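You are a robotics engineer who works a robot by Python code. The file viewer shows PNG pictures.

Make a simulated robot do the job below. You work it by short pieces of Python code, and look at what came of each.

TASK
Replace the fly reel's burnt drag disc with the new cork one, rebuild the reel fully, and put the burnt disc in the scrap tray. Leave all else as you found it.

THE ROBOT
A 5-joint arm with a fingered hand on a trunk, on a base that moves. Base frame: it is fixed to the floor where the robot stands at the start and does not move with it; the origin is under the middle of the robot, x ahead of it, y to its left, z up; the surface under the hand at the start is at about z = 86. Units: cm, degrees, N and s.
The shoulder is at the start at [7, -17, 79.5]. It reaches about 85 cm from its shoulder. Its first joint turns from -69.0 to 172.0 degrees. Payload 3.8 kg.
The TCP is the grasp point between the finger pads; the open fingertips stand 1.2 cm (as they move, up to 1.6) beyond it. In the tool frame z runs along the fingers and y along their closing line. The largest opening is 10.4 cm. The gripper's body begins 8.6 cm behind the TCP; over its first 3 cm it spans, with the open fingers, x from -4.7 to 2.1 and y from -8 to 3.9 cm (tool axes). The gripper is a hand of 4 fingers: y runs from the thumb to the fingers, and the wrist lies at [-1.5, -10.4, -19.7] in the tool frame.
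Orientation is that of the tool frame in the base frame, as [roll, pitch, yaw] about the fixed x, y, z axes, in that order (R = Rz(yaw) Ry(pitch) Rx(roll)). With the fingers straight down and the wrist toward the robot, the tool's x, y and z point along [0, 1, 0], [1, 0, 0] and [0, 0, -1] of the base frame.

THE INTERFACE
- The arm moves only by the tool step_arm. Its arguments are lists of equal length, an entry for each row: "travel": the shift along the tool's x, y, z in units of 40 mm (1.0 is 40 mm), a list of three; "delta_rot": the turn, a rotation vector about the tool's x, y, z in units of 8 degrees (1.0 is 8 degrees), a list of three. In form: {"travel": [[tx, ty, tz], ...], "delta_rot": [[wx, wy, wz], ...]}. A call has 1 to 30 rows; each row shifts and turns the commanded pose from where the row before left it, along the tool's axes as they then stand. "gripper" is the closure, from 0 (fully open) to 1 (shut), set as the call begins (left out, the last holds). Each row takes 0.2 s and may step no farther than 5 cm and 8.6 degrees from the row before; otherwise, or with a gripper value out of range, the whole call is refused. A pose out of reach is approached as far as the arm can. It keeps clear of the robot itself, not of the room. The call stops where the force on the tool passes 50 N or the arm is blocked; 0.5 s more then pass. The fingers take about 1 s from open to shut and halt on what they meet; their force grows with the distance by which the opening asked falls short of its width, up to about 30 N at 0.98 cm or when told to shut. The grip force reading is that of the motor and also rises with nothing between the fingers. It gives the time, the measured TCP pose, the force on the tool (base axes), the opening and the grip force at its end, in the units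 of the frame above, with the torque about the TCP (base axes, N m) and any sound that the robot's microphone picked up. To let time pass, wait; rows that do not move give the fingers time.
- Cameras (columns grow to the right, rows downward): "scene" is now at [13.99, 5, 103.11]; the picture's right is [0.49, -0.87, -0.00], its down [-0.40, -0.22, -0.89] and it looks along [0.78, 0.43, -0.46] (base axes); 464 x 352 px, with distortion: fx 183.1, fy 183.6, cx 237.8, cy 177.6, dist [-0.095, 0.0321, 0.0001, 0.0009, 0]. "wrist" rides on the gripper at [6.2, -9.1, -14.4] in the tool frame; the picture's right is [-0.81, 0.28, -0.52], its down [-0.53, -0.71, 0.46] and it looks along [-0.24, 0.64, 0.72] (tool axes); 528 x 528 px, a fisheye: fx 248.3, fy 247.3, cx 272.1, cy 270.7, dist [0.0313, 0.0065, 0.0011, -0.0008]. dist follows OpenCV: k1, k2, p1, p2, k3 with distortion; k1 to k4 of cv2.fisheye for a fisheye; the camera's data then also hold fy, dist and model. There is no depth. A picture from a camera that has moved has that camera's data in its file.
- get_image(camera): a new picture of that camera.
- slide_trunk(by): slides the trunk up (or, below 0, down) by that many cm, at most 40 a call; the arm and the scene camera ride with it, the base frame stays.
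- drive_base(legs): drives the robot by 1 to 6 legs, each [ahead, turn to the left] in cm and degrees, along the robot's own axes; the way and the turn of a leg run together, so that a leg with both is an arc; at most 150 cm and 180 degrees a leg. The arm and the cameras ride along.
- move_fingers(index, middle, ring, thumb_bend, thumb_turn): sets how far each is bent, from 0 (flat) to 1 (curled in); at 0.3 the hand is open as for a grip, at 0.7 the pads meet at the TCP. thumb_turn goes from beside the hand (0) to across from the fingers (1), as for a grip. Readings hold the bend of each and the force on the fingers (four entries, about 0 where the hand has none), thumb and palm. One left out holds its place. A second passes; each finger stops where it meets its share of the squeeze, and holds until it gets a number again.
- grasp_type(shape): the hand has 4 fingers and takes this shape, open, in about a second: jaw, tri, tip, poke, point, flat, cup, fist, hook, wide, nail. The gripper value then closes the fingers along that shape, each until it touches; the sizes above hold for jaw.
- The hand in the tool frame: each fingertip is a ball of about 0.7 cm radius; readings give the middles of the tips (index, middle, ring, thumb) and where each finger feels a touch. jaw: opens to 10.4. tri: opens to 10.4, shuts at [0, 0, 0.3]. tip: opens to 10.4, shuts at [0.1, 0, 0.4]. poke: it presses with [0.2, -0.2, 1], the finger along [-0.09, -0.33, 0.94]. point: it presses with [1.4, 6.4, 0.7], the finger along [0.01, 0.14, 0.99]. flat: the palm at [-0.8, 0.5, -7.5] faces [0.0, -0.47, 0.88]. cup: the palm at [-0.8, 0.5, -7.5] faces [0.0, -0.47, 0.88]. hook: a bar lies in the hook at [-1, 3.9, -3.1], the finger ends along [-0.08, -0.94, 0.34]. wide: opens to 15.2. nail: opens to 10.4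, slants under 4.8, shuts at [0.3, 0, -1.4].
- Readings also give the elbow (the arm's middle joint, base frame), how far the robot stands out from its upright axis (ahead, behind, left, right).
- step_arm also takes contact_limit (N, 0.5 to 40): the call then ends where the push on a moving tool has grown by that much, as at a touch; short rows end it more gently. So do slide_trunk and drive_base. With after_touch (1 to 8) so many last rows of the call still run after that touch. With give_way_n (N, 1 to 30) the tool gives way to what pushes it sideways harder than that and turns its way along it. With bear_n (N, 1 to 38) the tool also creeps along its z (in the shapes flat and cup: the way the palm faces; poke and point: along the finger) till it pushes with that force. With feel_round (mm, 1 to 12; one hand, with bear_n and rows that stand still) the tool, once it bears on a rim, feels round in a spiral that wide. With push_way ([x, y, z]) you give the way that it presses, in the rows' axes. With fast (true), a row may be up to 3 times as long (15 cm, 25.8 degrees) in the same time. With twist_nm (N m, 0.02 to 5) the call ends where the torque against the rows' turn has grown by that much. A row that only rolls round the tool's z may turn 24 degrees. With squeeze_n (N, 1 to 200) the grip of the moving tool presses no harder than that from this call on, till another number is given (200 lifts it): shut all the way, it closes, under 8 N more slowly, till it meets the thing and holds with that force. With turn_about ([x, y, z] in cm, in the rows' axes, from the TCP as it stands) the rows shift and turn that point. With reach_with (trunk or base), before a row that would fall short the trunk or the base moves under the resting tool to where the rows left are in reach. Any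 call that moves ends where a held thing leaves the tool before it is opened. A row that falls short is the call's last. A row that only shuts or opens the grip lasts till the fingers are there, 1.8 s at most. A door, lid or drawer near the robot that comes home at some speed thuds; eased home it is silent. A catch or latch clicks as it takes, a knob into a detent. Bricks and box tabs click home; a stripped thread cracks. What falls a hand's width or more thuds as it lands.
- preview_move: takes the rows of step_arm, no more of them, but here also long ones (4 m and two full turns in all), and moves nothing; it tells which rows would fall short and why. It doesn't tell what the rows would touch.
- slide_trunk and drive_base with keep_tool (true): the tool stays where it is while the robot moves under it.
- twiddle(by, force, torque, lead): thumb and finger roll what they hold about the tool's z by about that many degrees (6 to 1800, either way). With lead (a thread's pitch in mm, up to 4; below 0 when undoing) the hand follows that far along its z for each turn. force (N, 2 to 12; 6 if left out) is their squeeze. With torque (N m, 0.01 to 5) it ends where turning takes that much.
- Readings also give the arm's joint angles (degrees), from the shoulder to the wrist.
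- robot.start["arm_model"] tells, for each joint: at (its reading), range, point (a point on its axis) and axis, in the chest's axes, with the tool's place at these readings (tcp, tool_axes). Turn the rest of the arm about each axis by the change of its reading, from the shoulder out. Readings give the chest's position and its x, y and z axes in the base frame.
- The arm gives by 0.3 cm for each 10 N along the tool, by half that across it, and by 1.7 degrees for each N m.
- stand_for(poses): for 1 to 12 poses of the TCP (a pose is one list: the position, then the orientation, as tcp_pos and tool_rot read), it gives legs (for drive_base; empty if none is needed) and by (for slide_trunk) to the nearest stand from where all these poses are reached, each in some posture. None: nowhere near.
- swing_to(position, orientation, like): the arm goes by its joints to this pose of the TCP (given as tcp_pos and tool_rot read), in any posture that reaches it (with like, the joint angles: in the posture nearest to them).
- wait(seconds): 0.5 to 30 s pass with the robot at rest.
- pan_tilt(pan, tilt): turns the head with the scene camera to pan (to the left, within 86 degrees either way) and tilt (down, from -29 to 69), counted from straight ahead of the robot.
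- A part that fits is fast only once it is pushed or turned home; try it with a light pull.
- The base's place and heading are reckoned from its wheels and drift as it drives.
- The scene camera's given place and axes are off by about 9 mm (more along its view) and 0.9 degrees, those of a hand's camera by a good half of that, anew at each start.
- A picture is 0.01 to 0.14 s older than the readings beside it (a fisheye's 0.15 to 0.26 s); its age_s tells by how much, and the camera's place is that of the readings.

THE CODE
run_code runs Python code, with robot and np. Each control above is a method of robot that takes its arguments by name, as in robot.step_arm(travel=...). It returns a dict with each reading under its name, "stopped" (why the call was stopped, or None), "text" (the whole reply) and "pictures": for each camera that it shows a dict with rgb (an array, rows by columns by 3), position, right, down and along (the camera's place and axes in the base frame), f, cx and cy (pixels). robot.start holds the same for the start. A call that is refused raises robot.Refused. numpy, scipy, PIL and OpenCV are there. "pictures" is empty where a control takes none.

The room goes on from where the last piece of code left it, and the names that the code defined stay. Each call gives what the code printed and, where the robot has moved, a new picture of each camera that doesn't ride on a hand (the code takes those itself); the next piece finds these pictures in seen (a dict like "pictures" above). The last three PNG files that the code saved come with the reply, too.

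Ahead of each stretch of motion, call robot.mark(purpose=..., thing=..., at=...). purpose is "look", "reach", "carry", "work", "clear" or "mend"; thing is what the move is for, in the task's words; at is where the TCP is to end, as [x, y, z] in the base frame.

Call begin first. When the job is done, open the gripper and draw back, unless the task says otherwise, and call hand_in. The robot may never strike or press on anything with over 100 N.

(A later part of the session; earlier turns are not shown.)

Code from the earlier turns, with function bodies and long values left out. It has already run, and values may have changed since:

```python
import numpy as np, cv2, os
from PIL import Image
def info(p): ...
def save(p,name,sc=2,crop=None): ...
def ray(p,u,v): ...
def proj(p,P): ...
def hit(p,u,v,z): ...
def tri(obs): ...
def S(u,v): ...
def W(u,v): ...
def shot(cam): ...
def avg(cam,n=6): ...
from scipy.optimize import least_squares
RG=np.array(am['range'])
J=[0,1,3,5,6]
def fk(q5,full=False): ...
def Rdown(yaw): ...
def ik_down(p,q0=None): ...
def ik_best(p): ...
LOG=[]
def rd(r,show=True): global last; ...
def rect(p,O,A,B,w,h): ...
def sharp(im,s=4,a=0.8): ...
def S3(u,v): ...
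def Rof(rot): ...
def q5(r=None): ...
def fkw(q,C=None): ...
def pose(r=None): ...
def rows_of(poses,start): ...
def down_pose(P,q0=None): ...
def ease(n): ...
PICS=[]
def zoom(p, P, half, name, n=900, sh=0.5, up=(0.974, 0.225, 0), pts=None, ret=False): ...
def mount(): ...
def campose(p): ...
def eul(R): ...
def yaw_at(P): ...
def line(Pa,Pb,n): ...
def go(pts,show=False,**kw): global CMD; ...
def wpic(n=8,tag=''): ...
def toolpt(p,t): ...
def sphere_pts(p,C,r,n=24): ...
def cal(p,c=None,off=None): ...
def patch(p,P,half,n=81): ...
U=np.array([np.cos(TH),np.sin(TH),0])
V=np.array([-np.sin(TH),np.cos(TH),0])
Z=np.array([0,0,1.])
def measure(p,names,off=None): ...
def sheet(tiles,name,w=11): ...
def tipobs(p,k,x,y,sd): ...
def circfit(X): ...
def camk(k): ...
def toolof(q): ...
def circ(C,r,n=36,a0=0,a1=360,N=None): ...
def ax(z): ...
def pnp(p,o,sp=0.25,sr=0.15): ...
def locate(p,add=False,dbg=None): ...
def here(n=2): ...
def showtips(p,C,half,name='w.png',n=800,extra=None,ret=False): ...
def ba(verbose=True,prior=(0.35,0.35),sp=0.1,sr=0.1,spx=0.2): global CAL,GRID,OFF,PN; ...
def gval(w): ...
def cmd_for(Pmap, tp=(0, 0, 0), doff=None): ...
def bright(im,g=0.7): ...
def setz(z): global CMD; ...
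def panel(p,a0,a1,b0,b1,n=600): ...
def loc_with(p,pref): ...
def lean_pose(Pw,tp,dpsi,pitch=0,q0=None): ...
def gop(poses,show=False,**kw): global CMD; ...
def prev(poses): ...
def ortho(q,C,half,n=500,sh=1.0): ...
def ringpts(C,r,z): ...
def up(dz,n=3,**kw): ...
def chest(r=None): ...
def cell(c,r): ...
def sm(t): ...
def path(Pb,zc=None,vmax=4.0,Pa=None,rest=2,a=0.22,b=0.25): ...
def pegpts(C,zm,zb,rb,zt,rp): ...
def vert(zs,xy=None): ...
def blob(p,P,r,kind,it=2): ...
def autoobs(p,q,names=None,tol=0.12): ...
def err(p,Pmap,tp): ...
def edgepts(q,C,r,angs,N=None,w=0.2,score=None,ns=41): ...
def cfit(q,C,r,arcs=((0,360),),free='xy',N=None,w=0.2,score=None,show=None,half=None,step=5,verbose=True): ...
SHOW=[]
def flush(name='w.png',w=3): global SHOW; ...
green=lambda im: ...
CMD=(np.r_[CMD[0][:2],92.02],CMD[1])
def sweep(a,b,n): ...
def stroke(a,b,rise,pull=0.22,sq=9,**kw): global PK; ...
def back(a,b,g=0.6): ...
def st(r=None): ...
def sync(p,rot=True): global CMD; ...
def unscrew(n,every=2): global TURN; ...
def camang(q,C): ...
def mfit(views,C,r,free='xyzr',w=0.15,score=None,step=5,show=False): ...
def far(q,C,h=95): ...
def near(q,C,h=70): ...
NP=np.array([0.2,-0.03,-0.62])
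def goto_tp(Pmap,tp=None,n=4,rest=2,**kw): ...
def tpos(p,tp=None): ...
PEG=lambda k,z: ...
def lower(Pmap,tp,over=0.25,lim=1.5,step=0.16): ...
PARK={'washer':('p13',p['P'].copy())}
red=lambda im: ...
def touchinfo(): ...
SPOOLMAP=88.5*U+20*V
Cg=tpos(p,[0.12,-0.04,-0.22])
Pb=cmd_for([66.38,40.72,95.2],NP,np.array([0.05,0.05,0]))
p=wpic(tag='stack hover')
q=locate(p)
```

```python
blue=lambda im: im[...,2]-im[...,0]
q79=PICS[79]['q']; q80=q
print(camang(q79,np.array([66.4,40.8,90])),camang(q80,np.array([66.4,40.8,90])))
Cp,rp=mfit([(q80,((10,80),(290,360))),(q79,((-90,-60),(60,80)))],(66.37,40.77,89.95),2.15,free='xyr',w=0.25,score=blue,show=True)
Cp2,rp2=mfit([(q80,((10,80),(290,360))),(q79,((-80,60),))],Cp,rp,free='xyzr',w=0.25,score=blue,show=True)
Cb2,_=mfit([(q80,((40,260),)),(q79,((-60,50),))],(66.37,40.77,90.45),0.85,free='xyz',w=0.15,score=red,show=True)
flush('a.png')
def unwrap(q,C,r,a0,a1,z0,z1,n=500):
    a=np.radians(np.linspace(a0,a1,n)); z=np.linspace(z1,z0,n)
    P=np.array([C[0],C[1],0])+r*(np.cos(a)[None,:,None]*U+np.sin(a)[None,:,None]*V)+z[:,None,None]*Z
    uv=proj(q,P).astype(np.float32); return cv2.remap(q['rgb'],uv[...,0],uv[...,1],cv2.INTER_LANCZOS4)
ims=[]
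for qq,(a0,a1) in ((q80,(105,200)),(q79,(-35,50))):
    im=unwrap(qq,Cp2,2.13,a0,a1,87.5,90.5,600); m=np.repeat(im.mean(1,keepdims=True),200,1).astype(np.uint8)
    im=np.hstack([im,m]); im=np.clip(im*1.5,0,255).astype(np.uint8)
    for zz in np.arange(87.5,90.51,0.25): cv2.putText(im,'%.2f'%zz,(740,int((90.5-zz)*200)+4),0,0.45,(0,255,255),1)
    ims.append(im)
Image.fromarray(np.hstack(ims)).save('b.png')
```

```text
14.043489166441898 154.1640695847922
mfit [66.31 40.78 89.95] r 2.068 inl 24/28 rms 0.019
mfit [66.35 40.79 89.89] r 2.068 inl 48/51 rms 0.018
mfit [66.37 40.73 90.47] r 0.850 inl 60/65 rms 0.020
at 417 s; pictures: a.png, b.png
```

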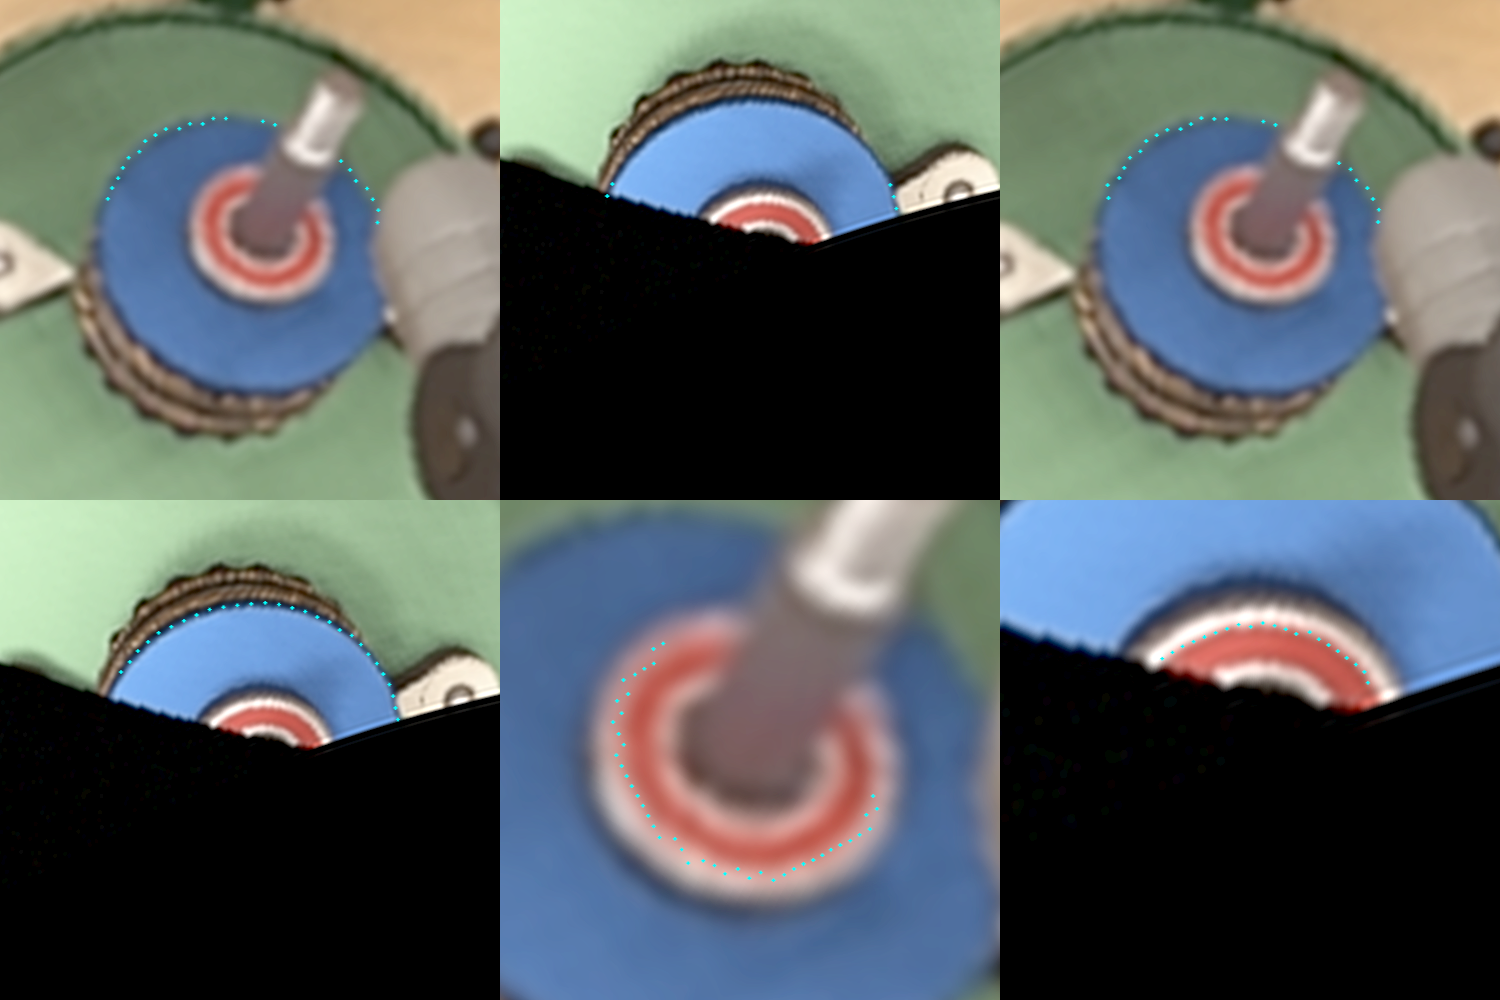

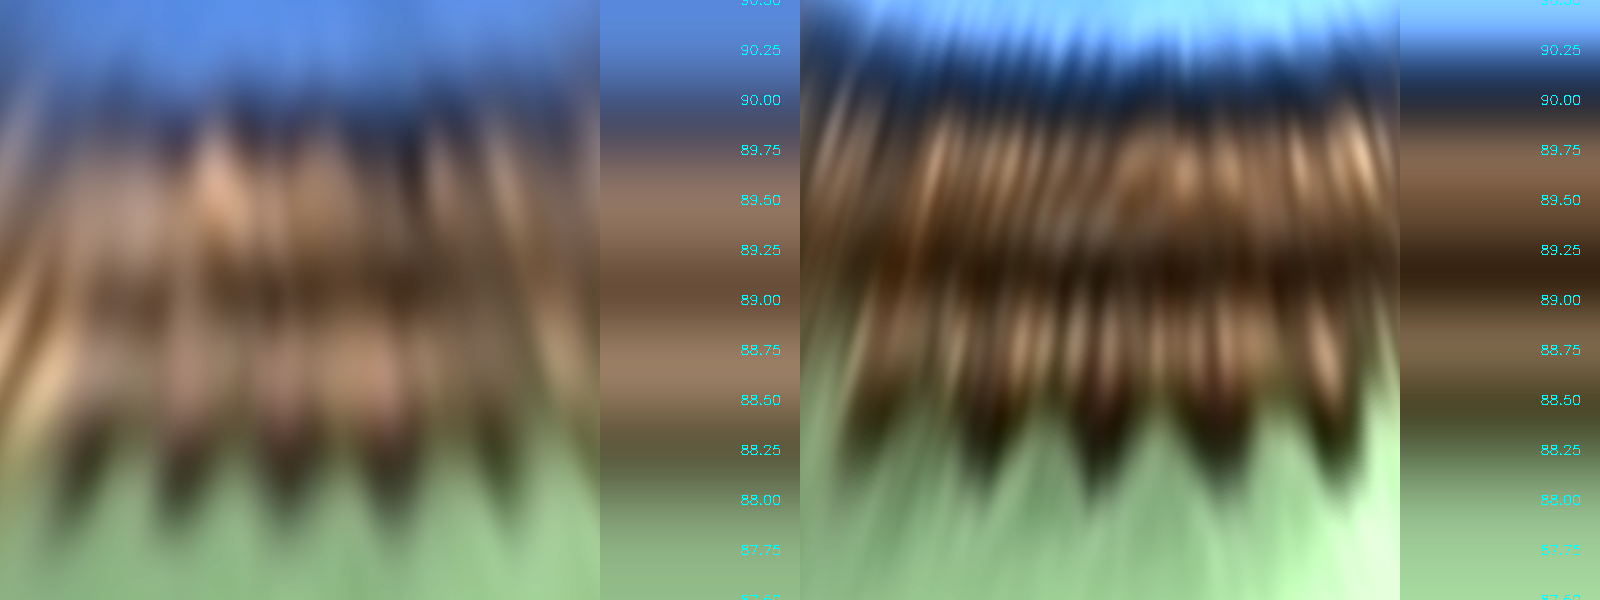

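```python
sync(p)
NPD=np.array([0.32,-0.03,-0.62])
AXC=np.array([66.36,40.77,0])
robot.mark(purpose="reach",thing="pressure plate with top cork disc and bearing",at=[66.5,40.5,88.95])
r=goto_tp(AXC+[0,0,90.4],NPD,n=7,contact_limit=3,gripper=0.555); st()
p=wpic(tag='above plate'); q=locate(p); print(tpos(p,NPD))
Cp,rp,_=cfit(q,AXC+[0,0,89.9],2.07,arcs=((25,85),(290,345)),free='xy',w=0.2,score=blue)
Cb2=cfit(q,AXC+[0,0,90.47],0.85,arcs=((40,260),),free='xy',w=0.15,score=red)
def layers(q,C,a0,a1,r=2.13,z0=87.5,z1=90.5):
    im=unwrap(q,C,r,a0,a1,z0,z1,600); m=np.repeat(im.mean(1,keepdims=True),200,1).astype(np.uint8)
    im=np.hstack([im,m]); im=np.clip(im*1.4,0,255).astype(np.uint8)
    for zz in np.arange(z0,z1+.01,0.25): cv2.putText(im,'%.2f'%zz,(740,int((z1-zz)*600/(z1-z0))+4),0,0.45,(0,255,255),1)
    return im
Image.fromarray(layers(q,AXC,105,165)).save('a.png')
Image.fromarray(bright(showtips(p,(66.4,40.8,90),4.5,None,1100,ret=True)[0])).save('b.png')
```

```text
t 420.1  tcp [66.59, 40.54, 89.75] [-179.8, 0.0, 109.0] F [-0.1, -0.4, 0.0] T [0.03, 0.01, 0.03] open 4.49 ff [0.1, 0.4, 0.1, 0.0] tips [0.22, 3.12, -1.39] [0.09, -3.15, -1.4] cz 134.42 {'mean force': [0.47, -0.23, 0.36], 'touch': [None, [-0.16, 0.07, -3.11], None, None]}
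pic 81 above plate tool [66.47 40.59 89.6 ] [-179.72   -0.01  109.02] cmd [66.49 40.48 89.78] [180.     0.   109.07]
loc n 9 rms 0.09 tool [66.51 40.6  89.73] [-179.8    -0.14  109.04] -cmd [ 0.01  0.12 -0.05] -read [-0.08  0.06 -0.02] -cam [0.04 0.01 0.13] sd [0.01 0.02 0.01]
[66.38 40.89 90.35]
circle [66.35 40.8  89.9 ] r 2.070 tilt [0. 0.] inl 16/23 rms 0.022
circle [66.37 40.75 90.47] r 0.850 tilt [0. 0.] inl 44/44 rms 0.022
tips [array([69.39, 41.82, 91.11]), array([63.51, 39.65, 91.14])] mid [66.45 40.74 91.12]
at 420 s; pictures: scene, a.png, b.png
```

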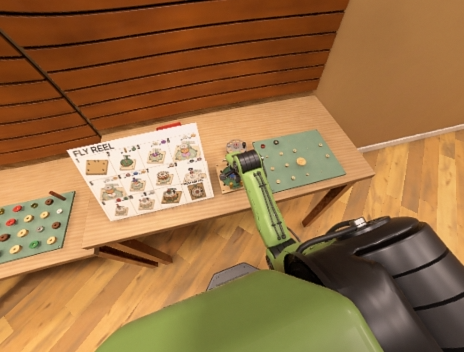

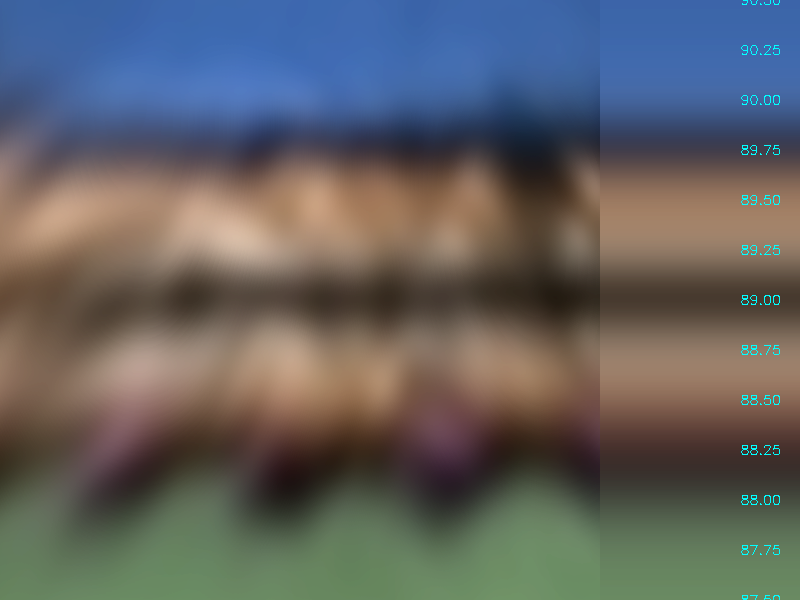

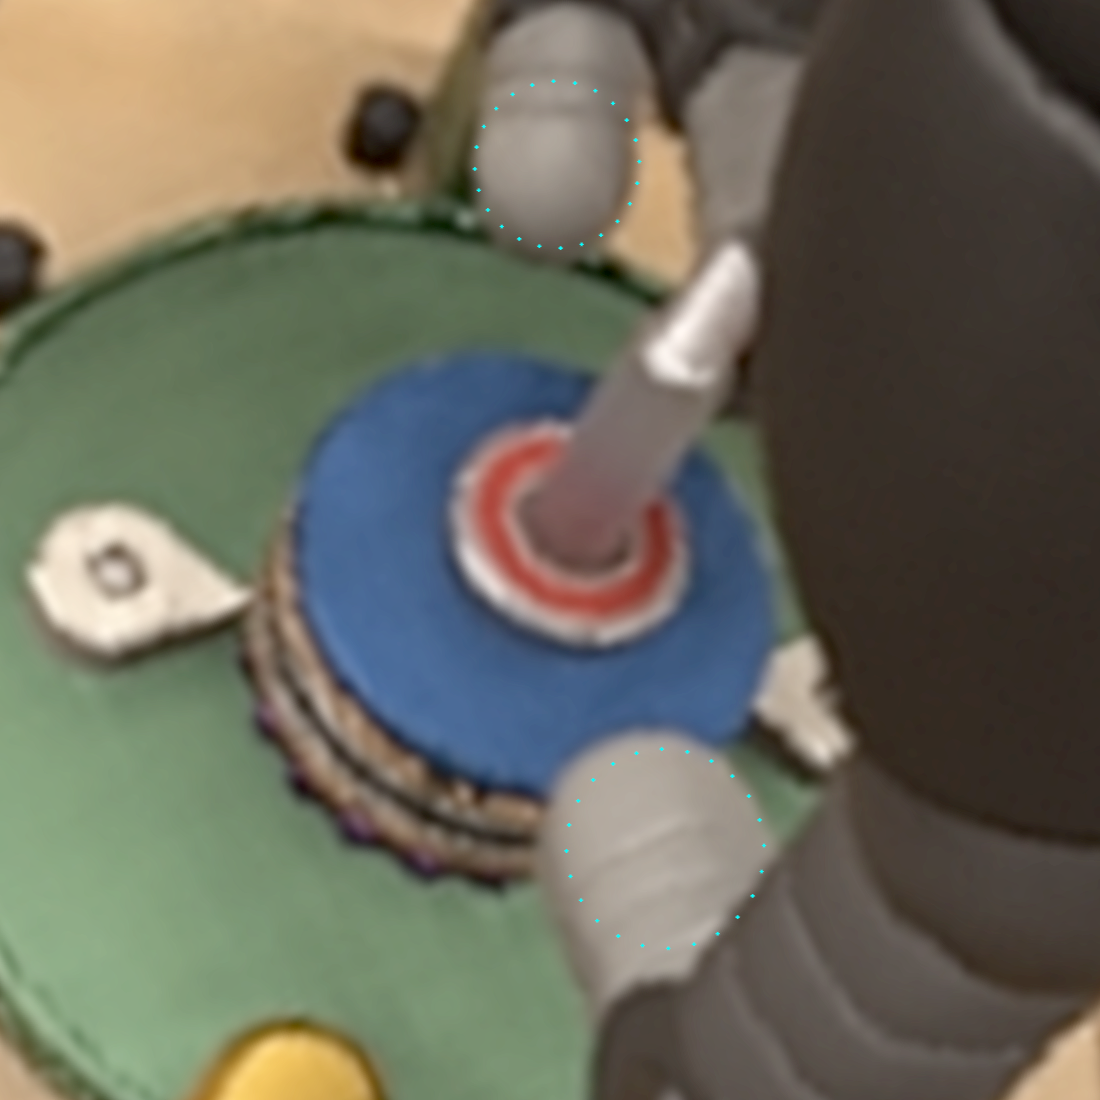

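```python
sync(p)
TGT=np.array([66.36,40.78,89.53])
r=goto_tp(TGT,NPD,n=3,contact_limit=3); st()
p=wpic(tag='cork at'); q=locate(p); e=TGT-tpos(p,NPD); print('err',e)
Image.fromarray(bright(showtips(p,(66.4,40.8,90),4.5,None,900,ret=True)[0])).save('b.png')
```

```text
t 421.3 STOP stopped in row 3: the force on the tool changed by as much as was asked; the commanded pose now lies on the row's line, as far along as the tool got tcp [66.54, 40.41, 89.45] [-179.9, 0.0, 108.9] F [0.7, 1.7, 0.2] T [-0.05, -0.01, -0.08] open 4.64 ff [0.2, 0.0, 0.0, 1.3] tips [0.12, 2.99, -1.35] [0.2, -3.01, -1.41] cz 134.41 {'touch': [None, None, None, [-0.82, -5.28, -1.77]]}
pic 82 cork at tool [66.55 40.52 89.41] [-179.78    0.    108.9 ] cmd [66.49 40.49 88.91] [180.     0.   109.09]
loc n 8 rms 0.09 tool [66.51 40.49 89.32] [-179.7    -0.05  108.93] -cmd [0.02 0.   0.41] -read [-0.03  0.08 -0.13] -cam [-0.04 -0.03 -0.09] sd [0.03 0.02 0.02]
err [-0.02 -0.   -0.41]
tips [array([69.31, 41.58, 90.66]), array([63.61, 39.7 , 90.75])] mid [66.46 40.64 90.7 ]
at 421 s; pictures: scene, b.png
```

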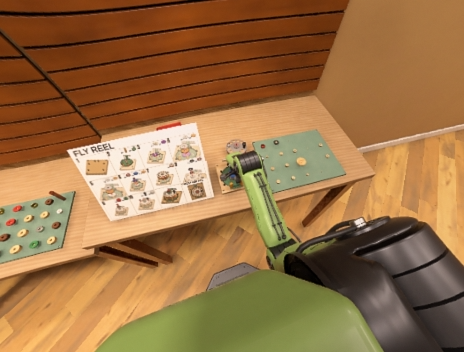

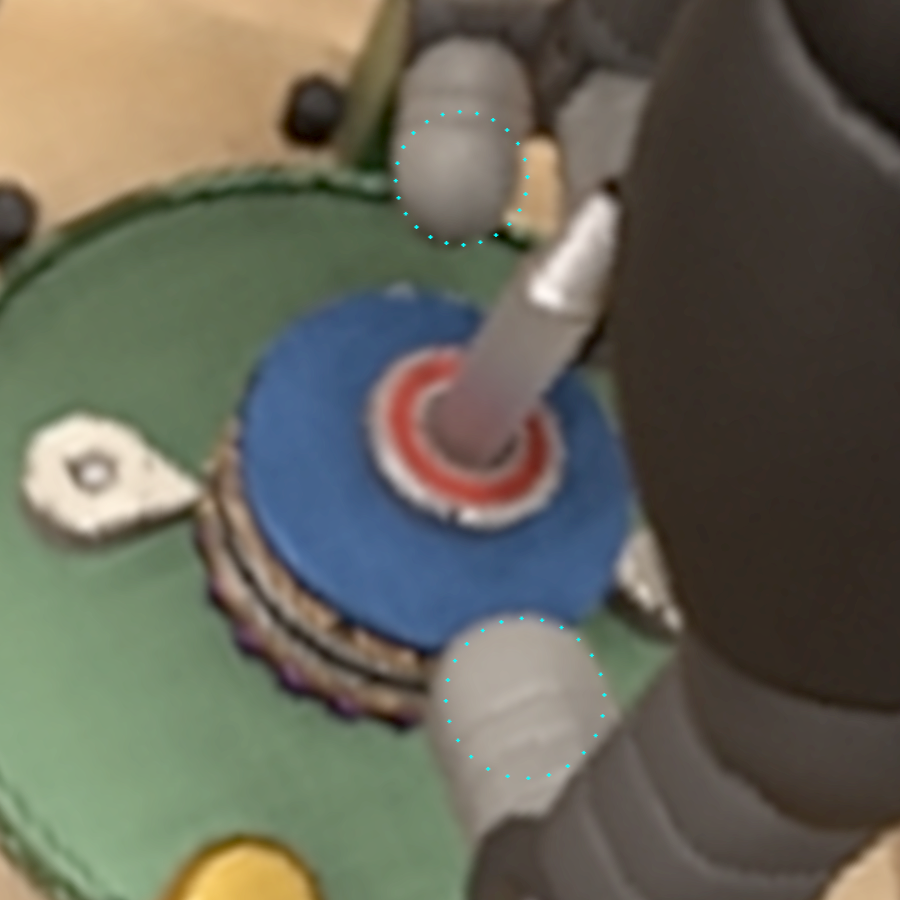

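```python
gold=lambda im: im[...,0]+im[...,1]-im[...,2]
for ang in (152,208):
    C=AXC+5.7*(np.cos(np.radians(ang))*U+np.sin(np.radians(ang))*V)+[0,0,91.5]
    c,r_=mfit([(PICS[i]['q'],((0,360),)) for i in (80,78)],C,0.6,free='xyr',w=0.4,score=gold,step=15,show=True)
    d=c-AXC; print('post',np.hypot(d@U,d@V),np.degrees(np.arctan2(d@V,d@U))%360,'tool',p['R'].T@(c-p['P']))
SHOW.clear()
S=AXC+6.3*U+[0,0,89.5]
box=[AXC+u*U+v*V+[0,0,z] for u in (5,6,7) for v in (0,) for z in (88,89,90,90.5)]
for i in (79,80,61,82):
    SHOW.append(bright(zoom(PICS[i]['q'],S,3,None,600,pts=box,ret=True)[0]))
flush(w=2)
```

```text
mfit [60.47 41.84 91.5 ] r 0.721 inl 17/46 rms 0.020
post 5.982093472875591 157.01521760323902 tool [ 3.24 -5.29 -2.15]
mfit [61.62 37.62 91.5 ] r 0.478 inl 48/48 rms 0.017
post 5.687212839333492 200.93209386778037 tool [-1.13 -5.57 -2.15]
at 421 s; pictures: w.png
```

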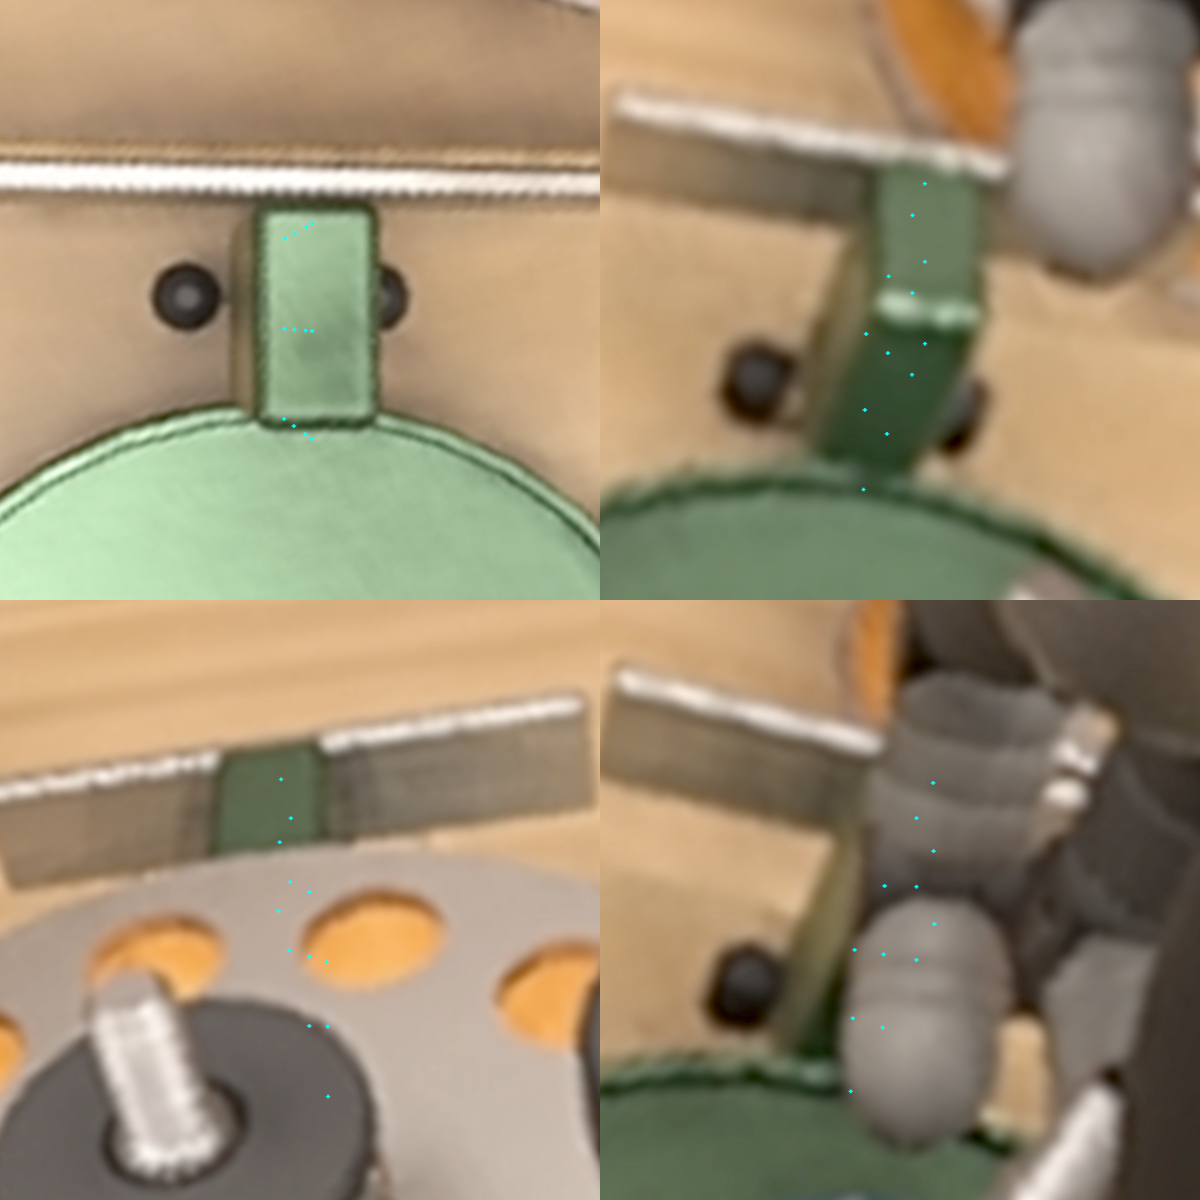

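```python
def toolplane(p,x,y0,y1,z0,z1,s=100):
    ys=np.arange(y0,y1,1/s); zs=np.arange(z0,z1,1/s); Y,Zt=np.meshgrid(ys,zs)
    Q=p['P']+np.stack([np.full_like(Y,x),Y,Zt],-1)@p['R'].T
    uv=proj(p['q'],Q).astype(np.float32); im=bright(cv2.remap(p['q']['rgb'],uv[...,0],uv[...,1],cv2.INTER_LANCZOS4)).copy()
    for y in range(int(np.ceil(y0)),int(y1)+1):
        for z in range(int(np.ceil(z0)),int(z1)+1):
            c=(int((y-y0)*s),int((z-z0)*s)); cv2.circle(im,c,3,(0,255,255),-1)
            if z==int(np.ceil(z0))+1: cv2.putText(im,str(y),(c[0]+4,c[1]-4),0,0.6,(0,255,255),2)
            if y==int(np.ceil(y0))+1: cv2.putText(im,str(z),(c[0]+4,c[1]+18),0,0.6,(255,255,0),2)
    return im
Image.fromarray(toolplane(p,0.15,-8,8,-9,2)).save('a.png')
print(last['bend'],last['fingertips'])
```

```text
[0.6, 0.93, 0.95, 0.39, 1.0] [[0.12, 2.99, -1.35], [-0.89, -0.39, -4.66], [-2.4, -0.71, -5.49], [0.2, -3.01, -1.41]]
at 421 s; pictures: a.png
```

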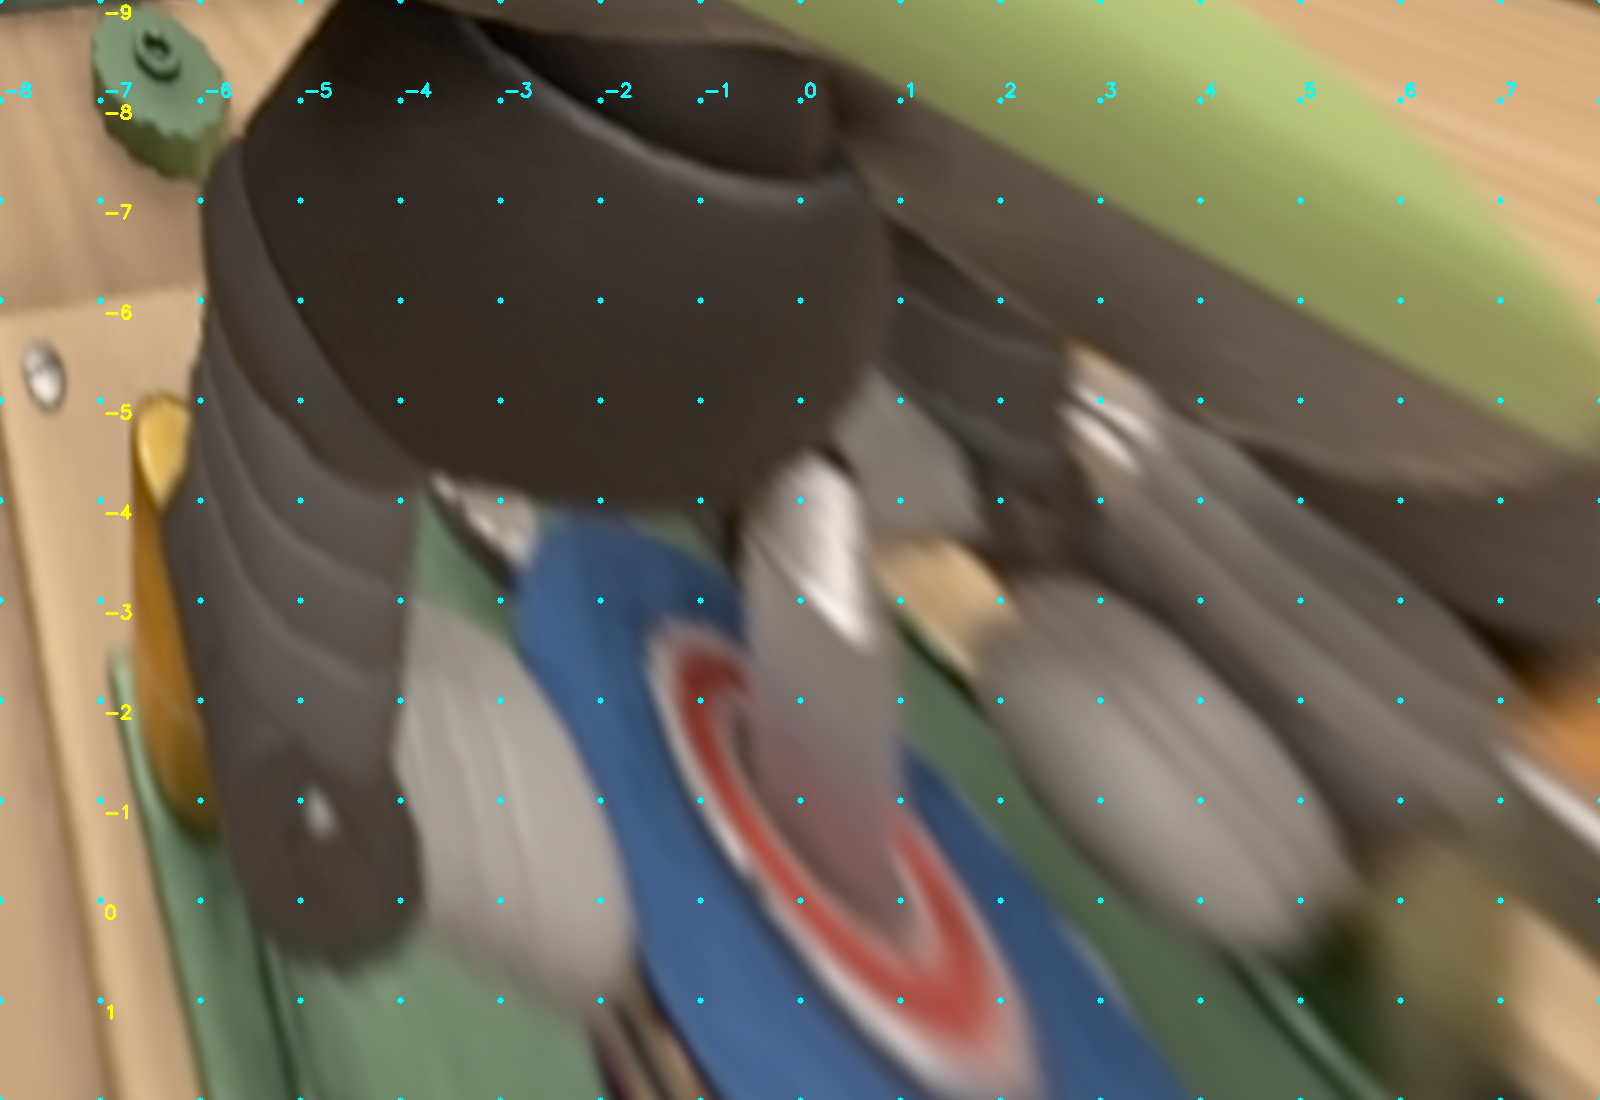

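```python
def pose_at(Pw,tp,lean):
    tp=np.array(tp,float); Pw=np.array(Pw,float)
    P0=Pw-Rdown(yaw_at(Pw-[0,0,-tp[2]]))@tp
    qn=down_pose(P0)[0]
    def f(q):
        P,R=fkw(q); return np.r_[P+R@tp-Pw,20*R[2,1],20*(R[2,0]-np.sin(np.radians(lean)))]
    r=least_squares(f,qn,bounds=(RG[J,0],RG[J,1]))
    assert np.linalg.norm(r.fun)<0.05,r.fun
    return fkw(r.x)
for l in (0,3,4,5,6): print(l,eul(pose_at([66.36,40.78,89.53],NP,l)[1]))
LEAN=4.8
def cur_tp(tp): return CMD[0]+CMD[1]@np.array(tp,float)
def cur_lean(): return np.degrees(np.arcsin(CMD[1][2,0]))
def gol(pts,tp,lean=None,**kw):
    lean=LEAN if lean is None else lean
    ls=lean if np.ndim(lean) else [lean]*len(pts)
    return gop([pose_at(P,tp,l) for P,l in zip(pts,ls)],**kw)
sync(p)
NPD=np.array([0.2,-0.03,-0.62])
TGT=np.array([66.36,40.78,89.53])-0.1*U
r=gol([np.r_[TGT[:2],z] for z in (90.05,90.0,89.85,89.7,89.6,89.53,89.53,89.53)],NPD,[2.4]+[LEAN]*7,contact_limit=3); st()
p=wpic(tag='cork at'); q=locate(p); e=TGT-tpos(p,NPD); print('err',e)
Image.fromarray(bright(showtips(p,(66.4,40.8,90),5.5,None,900,ret=True)[0])).save('b.png')
```

```text
0 [180.    -0.   109.33]
3 [180.    -3.   104.86]
4 [180.    -4.   103.39]
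5 [180.    -5.   101.93]
6 [180.    -6.   100.48]
t 423.2  tcp [66.31, 40.51, 88.93] [179.5, -4.7, 102.5] F [-0.6, 0.4, 0.3] T [0.02, -0.01, 0.01] open 4.61 ff [0.7, 0.0, 0.0, 0.0] tips [0.12, 2.99, -1.35] [0.12, -3.04, -1.41] cz 134.42 {'mean force': [-0.41, -0.16, 0.68], 'touch': [[-0.02, 5.32, -1.75], None, None, None]}
pic 83 cork at tool [66.26 40.51 88.95] [179.49  -4.64 102.42] cmd [66.32 40.62 88.9 ] [180.    -4.8  102.24]
loc n 5 rms 0.10 tool [66.27 40.62 88.93] [179.56  -4.67 102.45] -cmd [-0.05  0.    0.03] -read [-0.04  0.11 -0.  ] -cam [ 0.01  0.11 -0.02] sd [0.04 0.03 0.02]
err [ 0.06 -0.   -0.03]
tips [array([69.18, 41.27, 90.31]), array([63.29, 39.97, 90.32])] mid [66.23 40.62 90.31]
at 423 s; pictures: scene, b.png
```

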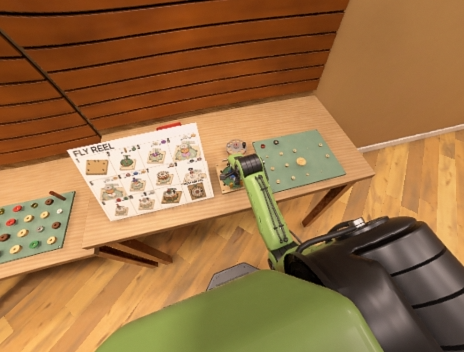

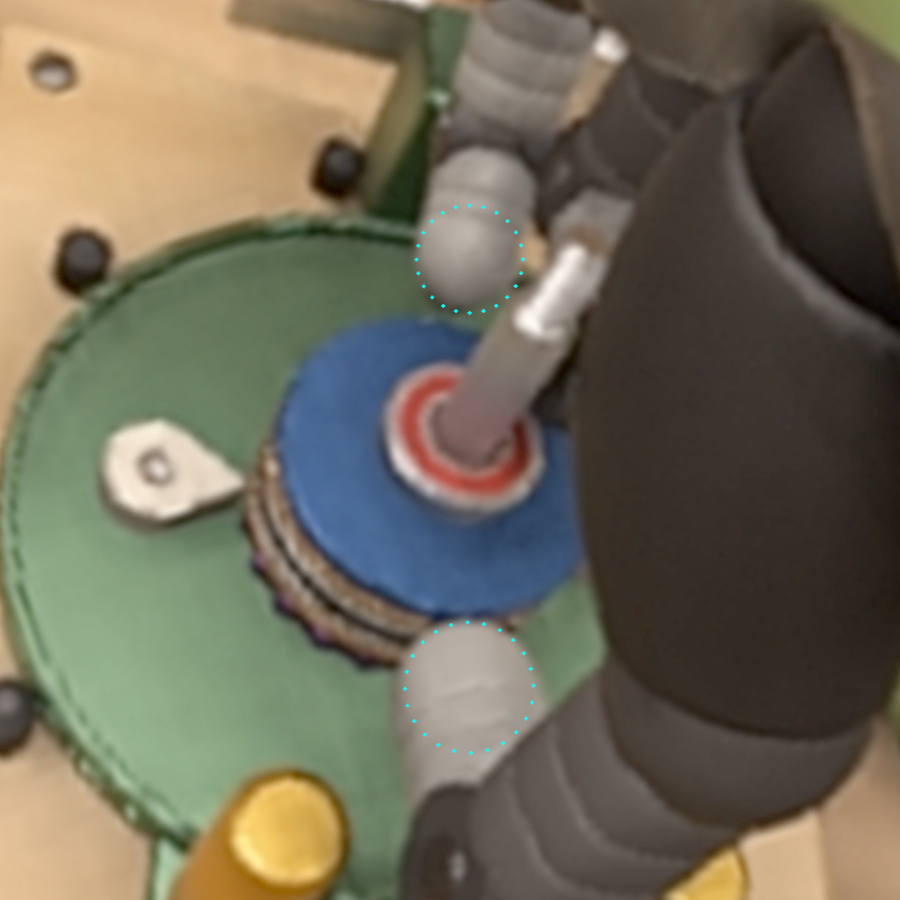

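```python
Pn=cur_tp(NPD)
r=gol([Pn,Pn+0.06*U,Pn+0.13*U,Pn+0.13*U,Pn+0.13*U],NPD,gripper=1.0,squeeze_n=7); st(); touchinfo()
p=wpic(tag='cork gripped'); q=locate(p); print(tpos(p,NPD))
Image.fromarray(bright(showtips(p,(66.4,40.8,90),4.5,None,900,ret=True)[0])).save('b.png')
```

```text
t 425.1  tcp [66.48, 40.64, 89.08] [179.7, -4.5, 102.4] F [1.3, 0.8, 1.5] T [-0.06, 0.1, -0.03] open 2.11 ff [0.9, 0.1, 0.0, 0.1] tips [0.28, 1.42, -1.58] [0.17, -1.65, -1.72] cz 134.42 {'mean force': [-0.24, -0.28, 2.31], 'touch': [[-0.05, 0.98, -1.12], None, None, None]}
pic 84 cork gripped tool [66.5  40.56 89.15] [179.59  -4.61 102.47] cmd [66.45 40.65 88.9 ] [180.    -4.8  102.21]
loc n 5 rms 0.10 tool [66.41 40.62 89.02] [179.64  -4.68 102.41] -cmd [-0.04 -0.03  0.12] -read [-0.07 -0.02 -0.06] -cam [-0.1   0.06 -0.13] sd [0.04 0.03 0.02]
[66.34 40.75 89.65]
tips [array([67.75, 41.07, 90.62]), array([64.78, 40.29, 90.73])] mid [66.26 40.68 90.68]
at 425 s; pictures: scene, b.png
```

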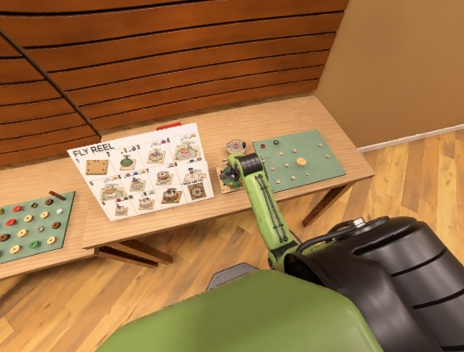

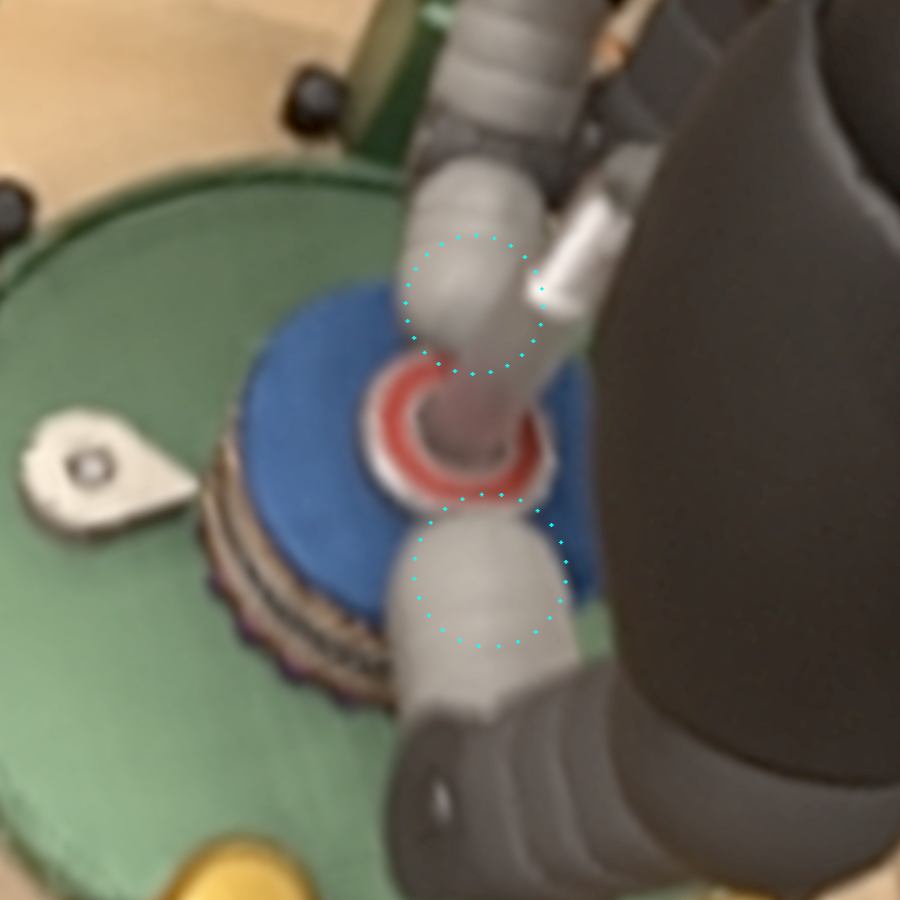

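```python
robot.mark(purpose="reach",thing="lower bearing",at=list(CMD[0]))
r=gop([CMD]*3); st(); touchinfo()
p=wpic(tag='bearing B gripped'); q=locate(p); print(tpos(p,NPD))
Image.fromarray(bright(showtips(p,(66.4,40.8,90),3.5,None,900,ret=True)[0])).save('b.png')
```

```text
t 426.4  tcp [66.44, 40.66, 89.33] [179.4, -4.7, 102.3] F [-0.7, -0.8, 7.2] T [0.06, 0.01, -0.04] open 1.04 ff [0.0, 0.1, 0.0, 0.0] tips [0.38, 1.14, -1.24] [0.26, -1.4, -1.45] cz 134.4 {'mean force': [0.46, 0.06, 5.32]}
pic 85 bearing B gripped tool [66.35 40.62 89.28] [179.42  -4.69 102.48] cmd [66.45 40.65 88.9 ] [180.    -4.8  102.21]
loc n 5 rms 0.10 tool [66.31 40.64 89.16] [179.51  -4.7  102.42] -cmd [-0.14 -0.01  0.26] -read [-0.13 -0.02 -0.17] -cam [-0.04  0.02 -0.12] sd [0.04 0.03 0.02]
[66.24 40.78 89.79]
tips [array([67.35, 41.15, 90.43]), array([64.9 , 40.47, 90.61])] mid [66.13 40.81 90.52]
at 426 s; pictures: scene, b.png
```

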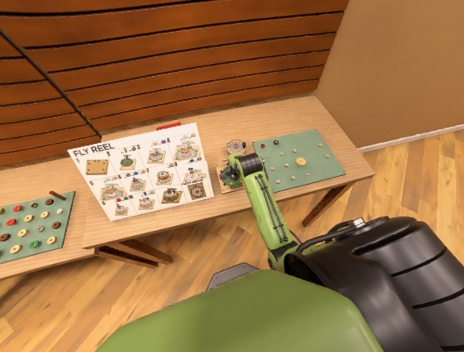

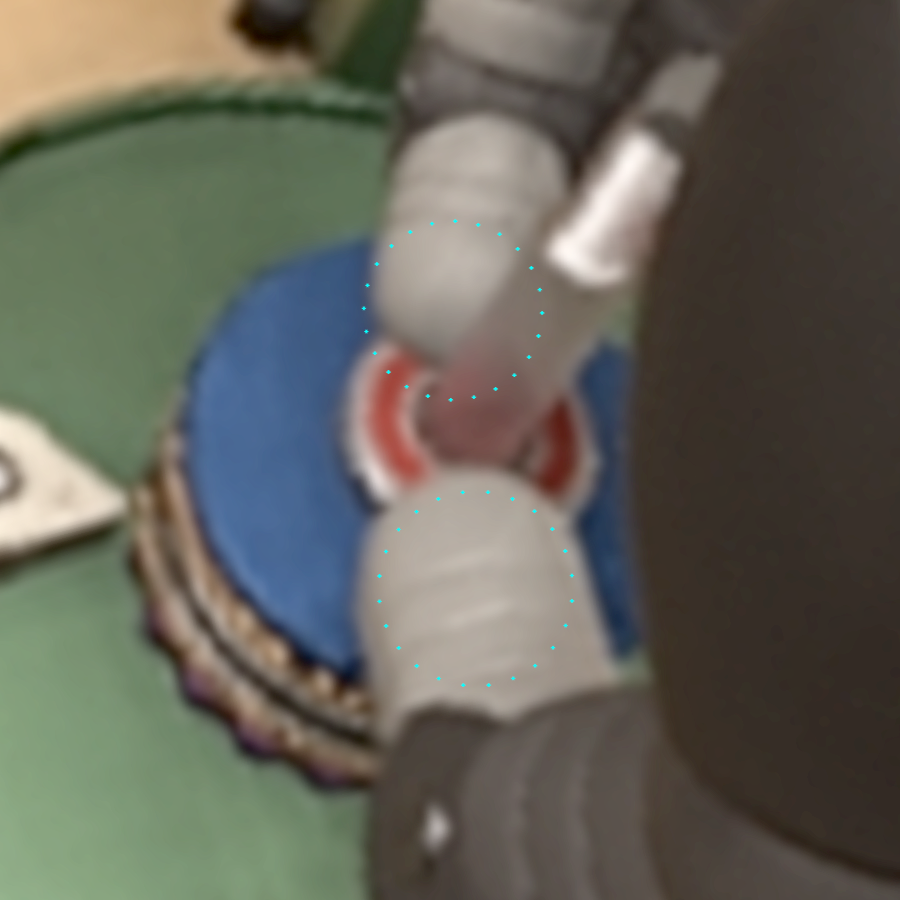

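```python
print(last['text'])
print([ (k['time'],k['gripper_force'],k['opening'],k['finger forces']) for k in LOG[-12:]])
p=wpic(tag='bearing B gripped 2'); q=locate(p); print(p.get('age_s'))
Image.fromarray(bright(showtips(p,(66.4,40.8,90),3.5,None,900,ret=True,extra=np.vstack([circ(np.array([66.37,40.75,90.47]),0.85),circ(np.array([66.35,40.8,89.9]),2.07)]))[0])).save('b.png')
```

```text
time: 426.4
tcp_pos: [66.44, 40.66, 89.33]
tool_rot: [179.4, -4.7, 102.3]
contact_force: [-0.7, -0.8, 7.2]
mean force: [0.46, 0.06, 5.32]
torque: [0.06, 0.01, -0.04]
opening: 1.04
gripper_force: 0.1
shape: nail
bend: [0.74, 0.97, 0.98, 0.5, 1.0]
finger forces: [0.0, 0.1, 0.0, 0.0, 0.0, 0.0]
fingertips: [[0.38, 1.14, -1.24], [-0.74, -0.48, -5.32], [-2.53, -0.74, -6.0], [0.26, -1.4, -1.45]]
joint angles: [5.7, 0.6, 0.0, 106.0, 0.0, -73.9, 8.6]
elbow: [30.94, 26.33, 101.07]
joints allow a turn about the tool's z of: [0.0, 0.0]
trunk travel left (down, up): [-79.7, 14.3]
robot x, y, heading: [12.19, 38.01, 19.3]
stands out: [57.2, 27.2, 30.9, 30.9]
chest position: [12.28, 38.15, 134.4]
chest axes: [[0.9441, 0.3296, 0.001], [-0.3296, 0.9441, -0.0001], [-0.001, -0.0002, 1.0]]
head pan, tilt: [-20.1, 57.9]
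[(403.5, 7.9, 1.78, [5.5, 0.0, 0.0, 0.0, 5.8, 0.0]), (405.5, 6.5, 1.73, [8.4, 0.0, 0.1, 0.0, 9.5, 0.1]), (408.9, 16.2, 1.74, [13.8, 0.1, 0.1, 0.2, 14.1, 0.0]), (412.1, 15.6, 1.74, [13.5, 0.0, 0.0, 0.0, 13.9, 0.0]), (414.1, 16.0, 1.78, [14.6, 0.1, 0.0, 0.1, 14.7, 0.1]), (415.2, 0.0, 3.6, [0.0, 0.0, 0.0, 0.1, 0.0, 0.1]), (417.3, 0.1, 3.68, [0.0, 0.0, 0.1, 0.1, 0.0, 0.0]), (420.1, 0.0, 4.49, [0.1, 0.4, 0.1, 0.0, 0.0, 0.0]), (421.3, 0.1, 4.64, [0.2, 0.0, 0.0, 0.0, 1.3, 0.0]), (423.2, 0.0, 4.61, [0.7, 0.0, 0.0, 0.1, 0.0, 0.0]), (425.1, 6.7, 2.11, [0.9, 0.1, 0.0, 0.0, 0.1, 0.0]), (426.4, 0.1, 1.04, [0.0, 0.1, 0.0, 0.0, 0.0, 0.0])]
pic 86 bearing B gripped 2 tool [66.35 40.62 89.28] [179.42  -4.69 102.48] cmd [66.45 40.65 88.9 ] [180.    -4.8  102.21]
loc n 5 rms 0.09 tool [66.31 40.64 89.16] [179.51  -4.69 102.41] -cmd [-0.14 -0.01  0.26] -read [-0.13 -0.02 -0.17] -cam [-0.04  0.02 -0.12] sd [0.04 0.03 0.02]
0.242
tips [array([67.35, 41.15, 90.44]), array([64.9 , 40.47, 90.61])] mid [66.13 40.81 90.52]
at 426 s; pictures: b.png
```

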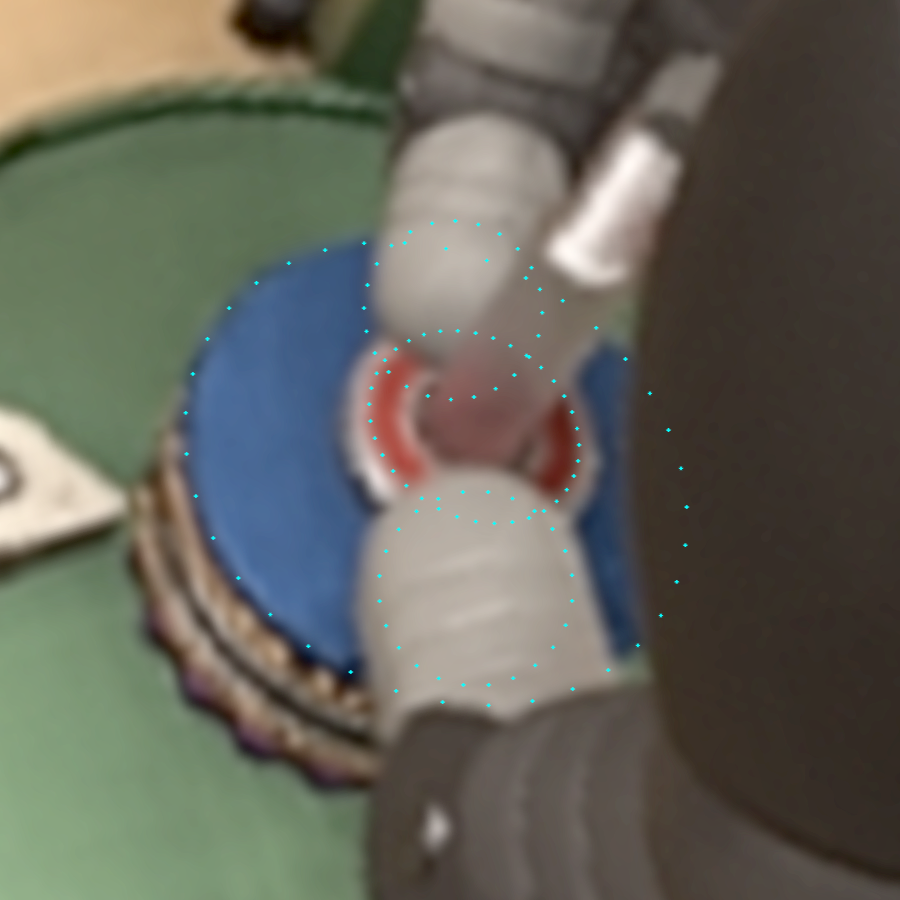

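```python
r=gop([(CMD[0]+[0,0,0.2],CMD[1])]*5); st(); touchinfo(); print(last['gripper_force'],last['bend'],last['fingertips'])
p=wpic(tag='bearing B gripped 3'); q=locate(p)
Image.fromarray(bright(showtips(p,(66.4,40.8,90),3.5,None,900,ret=True,extra=np.vstack([circ(np.array([66.37,40.75,90.47]),0.85),circ(np.array([66.35,40.8,89.9]),2.07)]))[0])).save('b.png')
```

```text
t 427.9  tcp [66.43, 40.69, 89.3] [179.6, -4.7, 102.4] F [-0.2, -0.4, 4.6] T [0.01, -0.02, 0.03] open 0.93 ff [1.2, 0.0, 0.0, 0.0] tips [0.43, 1.13, -1.4] [0.15, -1.28, -1.52] cz 134.4 {'mean force': [-0.06, 0.35, 4.43], 'touch': [[0.13, 0.55, -0.79], None, None, None]}
6.4 [0.74, 0.98, 1.0, 0.5, 1.0] [[0.43, 1.13, -1.4], [-0.85, -0.06, -5.5], [-2.48, -0.45, -6.51], [0.15, -1.28, -1.52]]
pic 87 bearing B gripped 3 tool [66.25 40.68 89.25] [179.61  -4.6  102.48] cmd [66.45 40.65 89.1 ] [180.    -4.8  102.21]
loc n 5 rms 0.11 tool [66.27 40.67 89.21] [179.59  -4.71 102.47] -cmd [-0.18  0.02  0.11] -read [-0.16 -0.02 -0.09] -cam [ 0.02 -0.01 -0.04] sd [0.04 0.03 0.02]
tips [array([67.3 , 41.22, 90.64]), array([65.01, 40.42, 90.72])] mid [66.15 40.82 90.68]
at 428 s; pictures: scene, b.png
```

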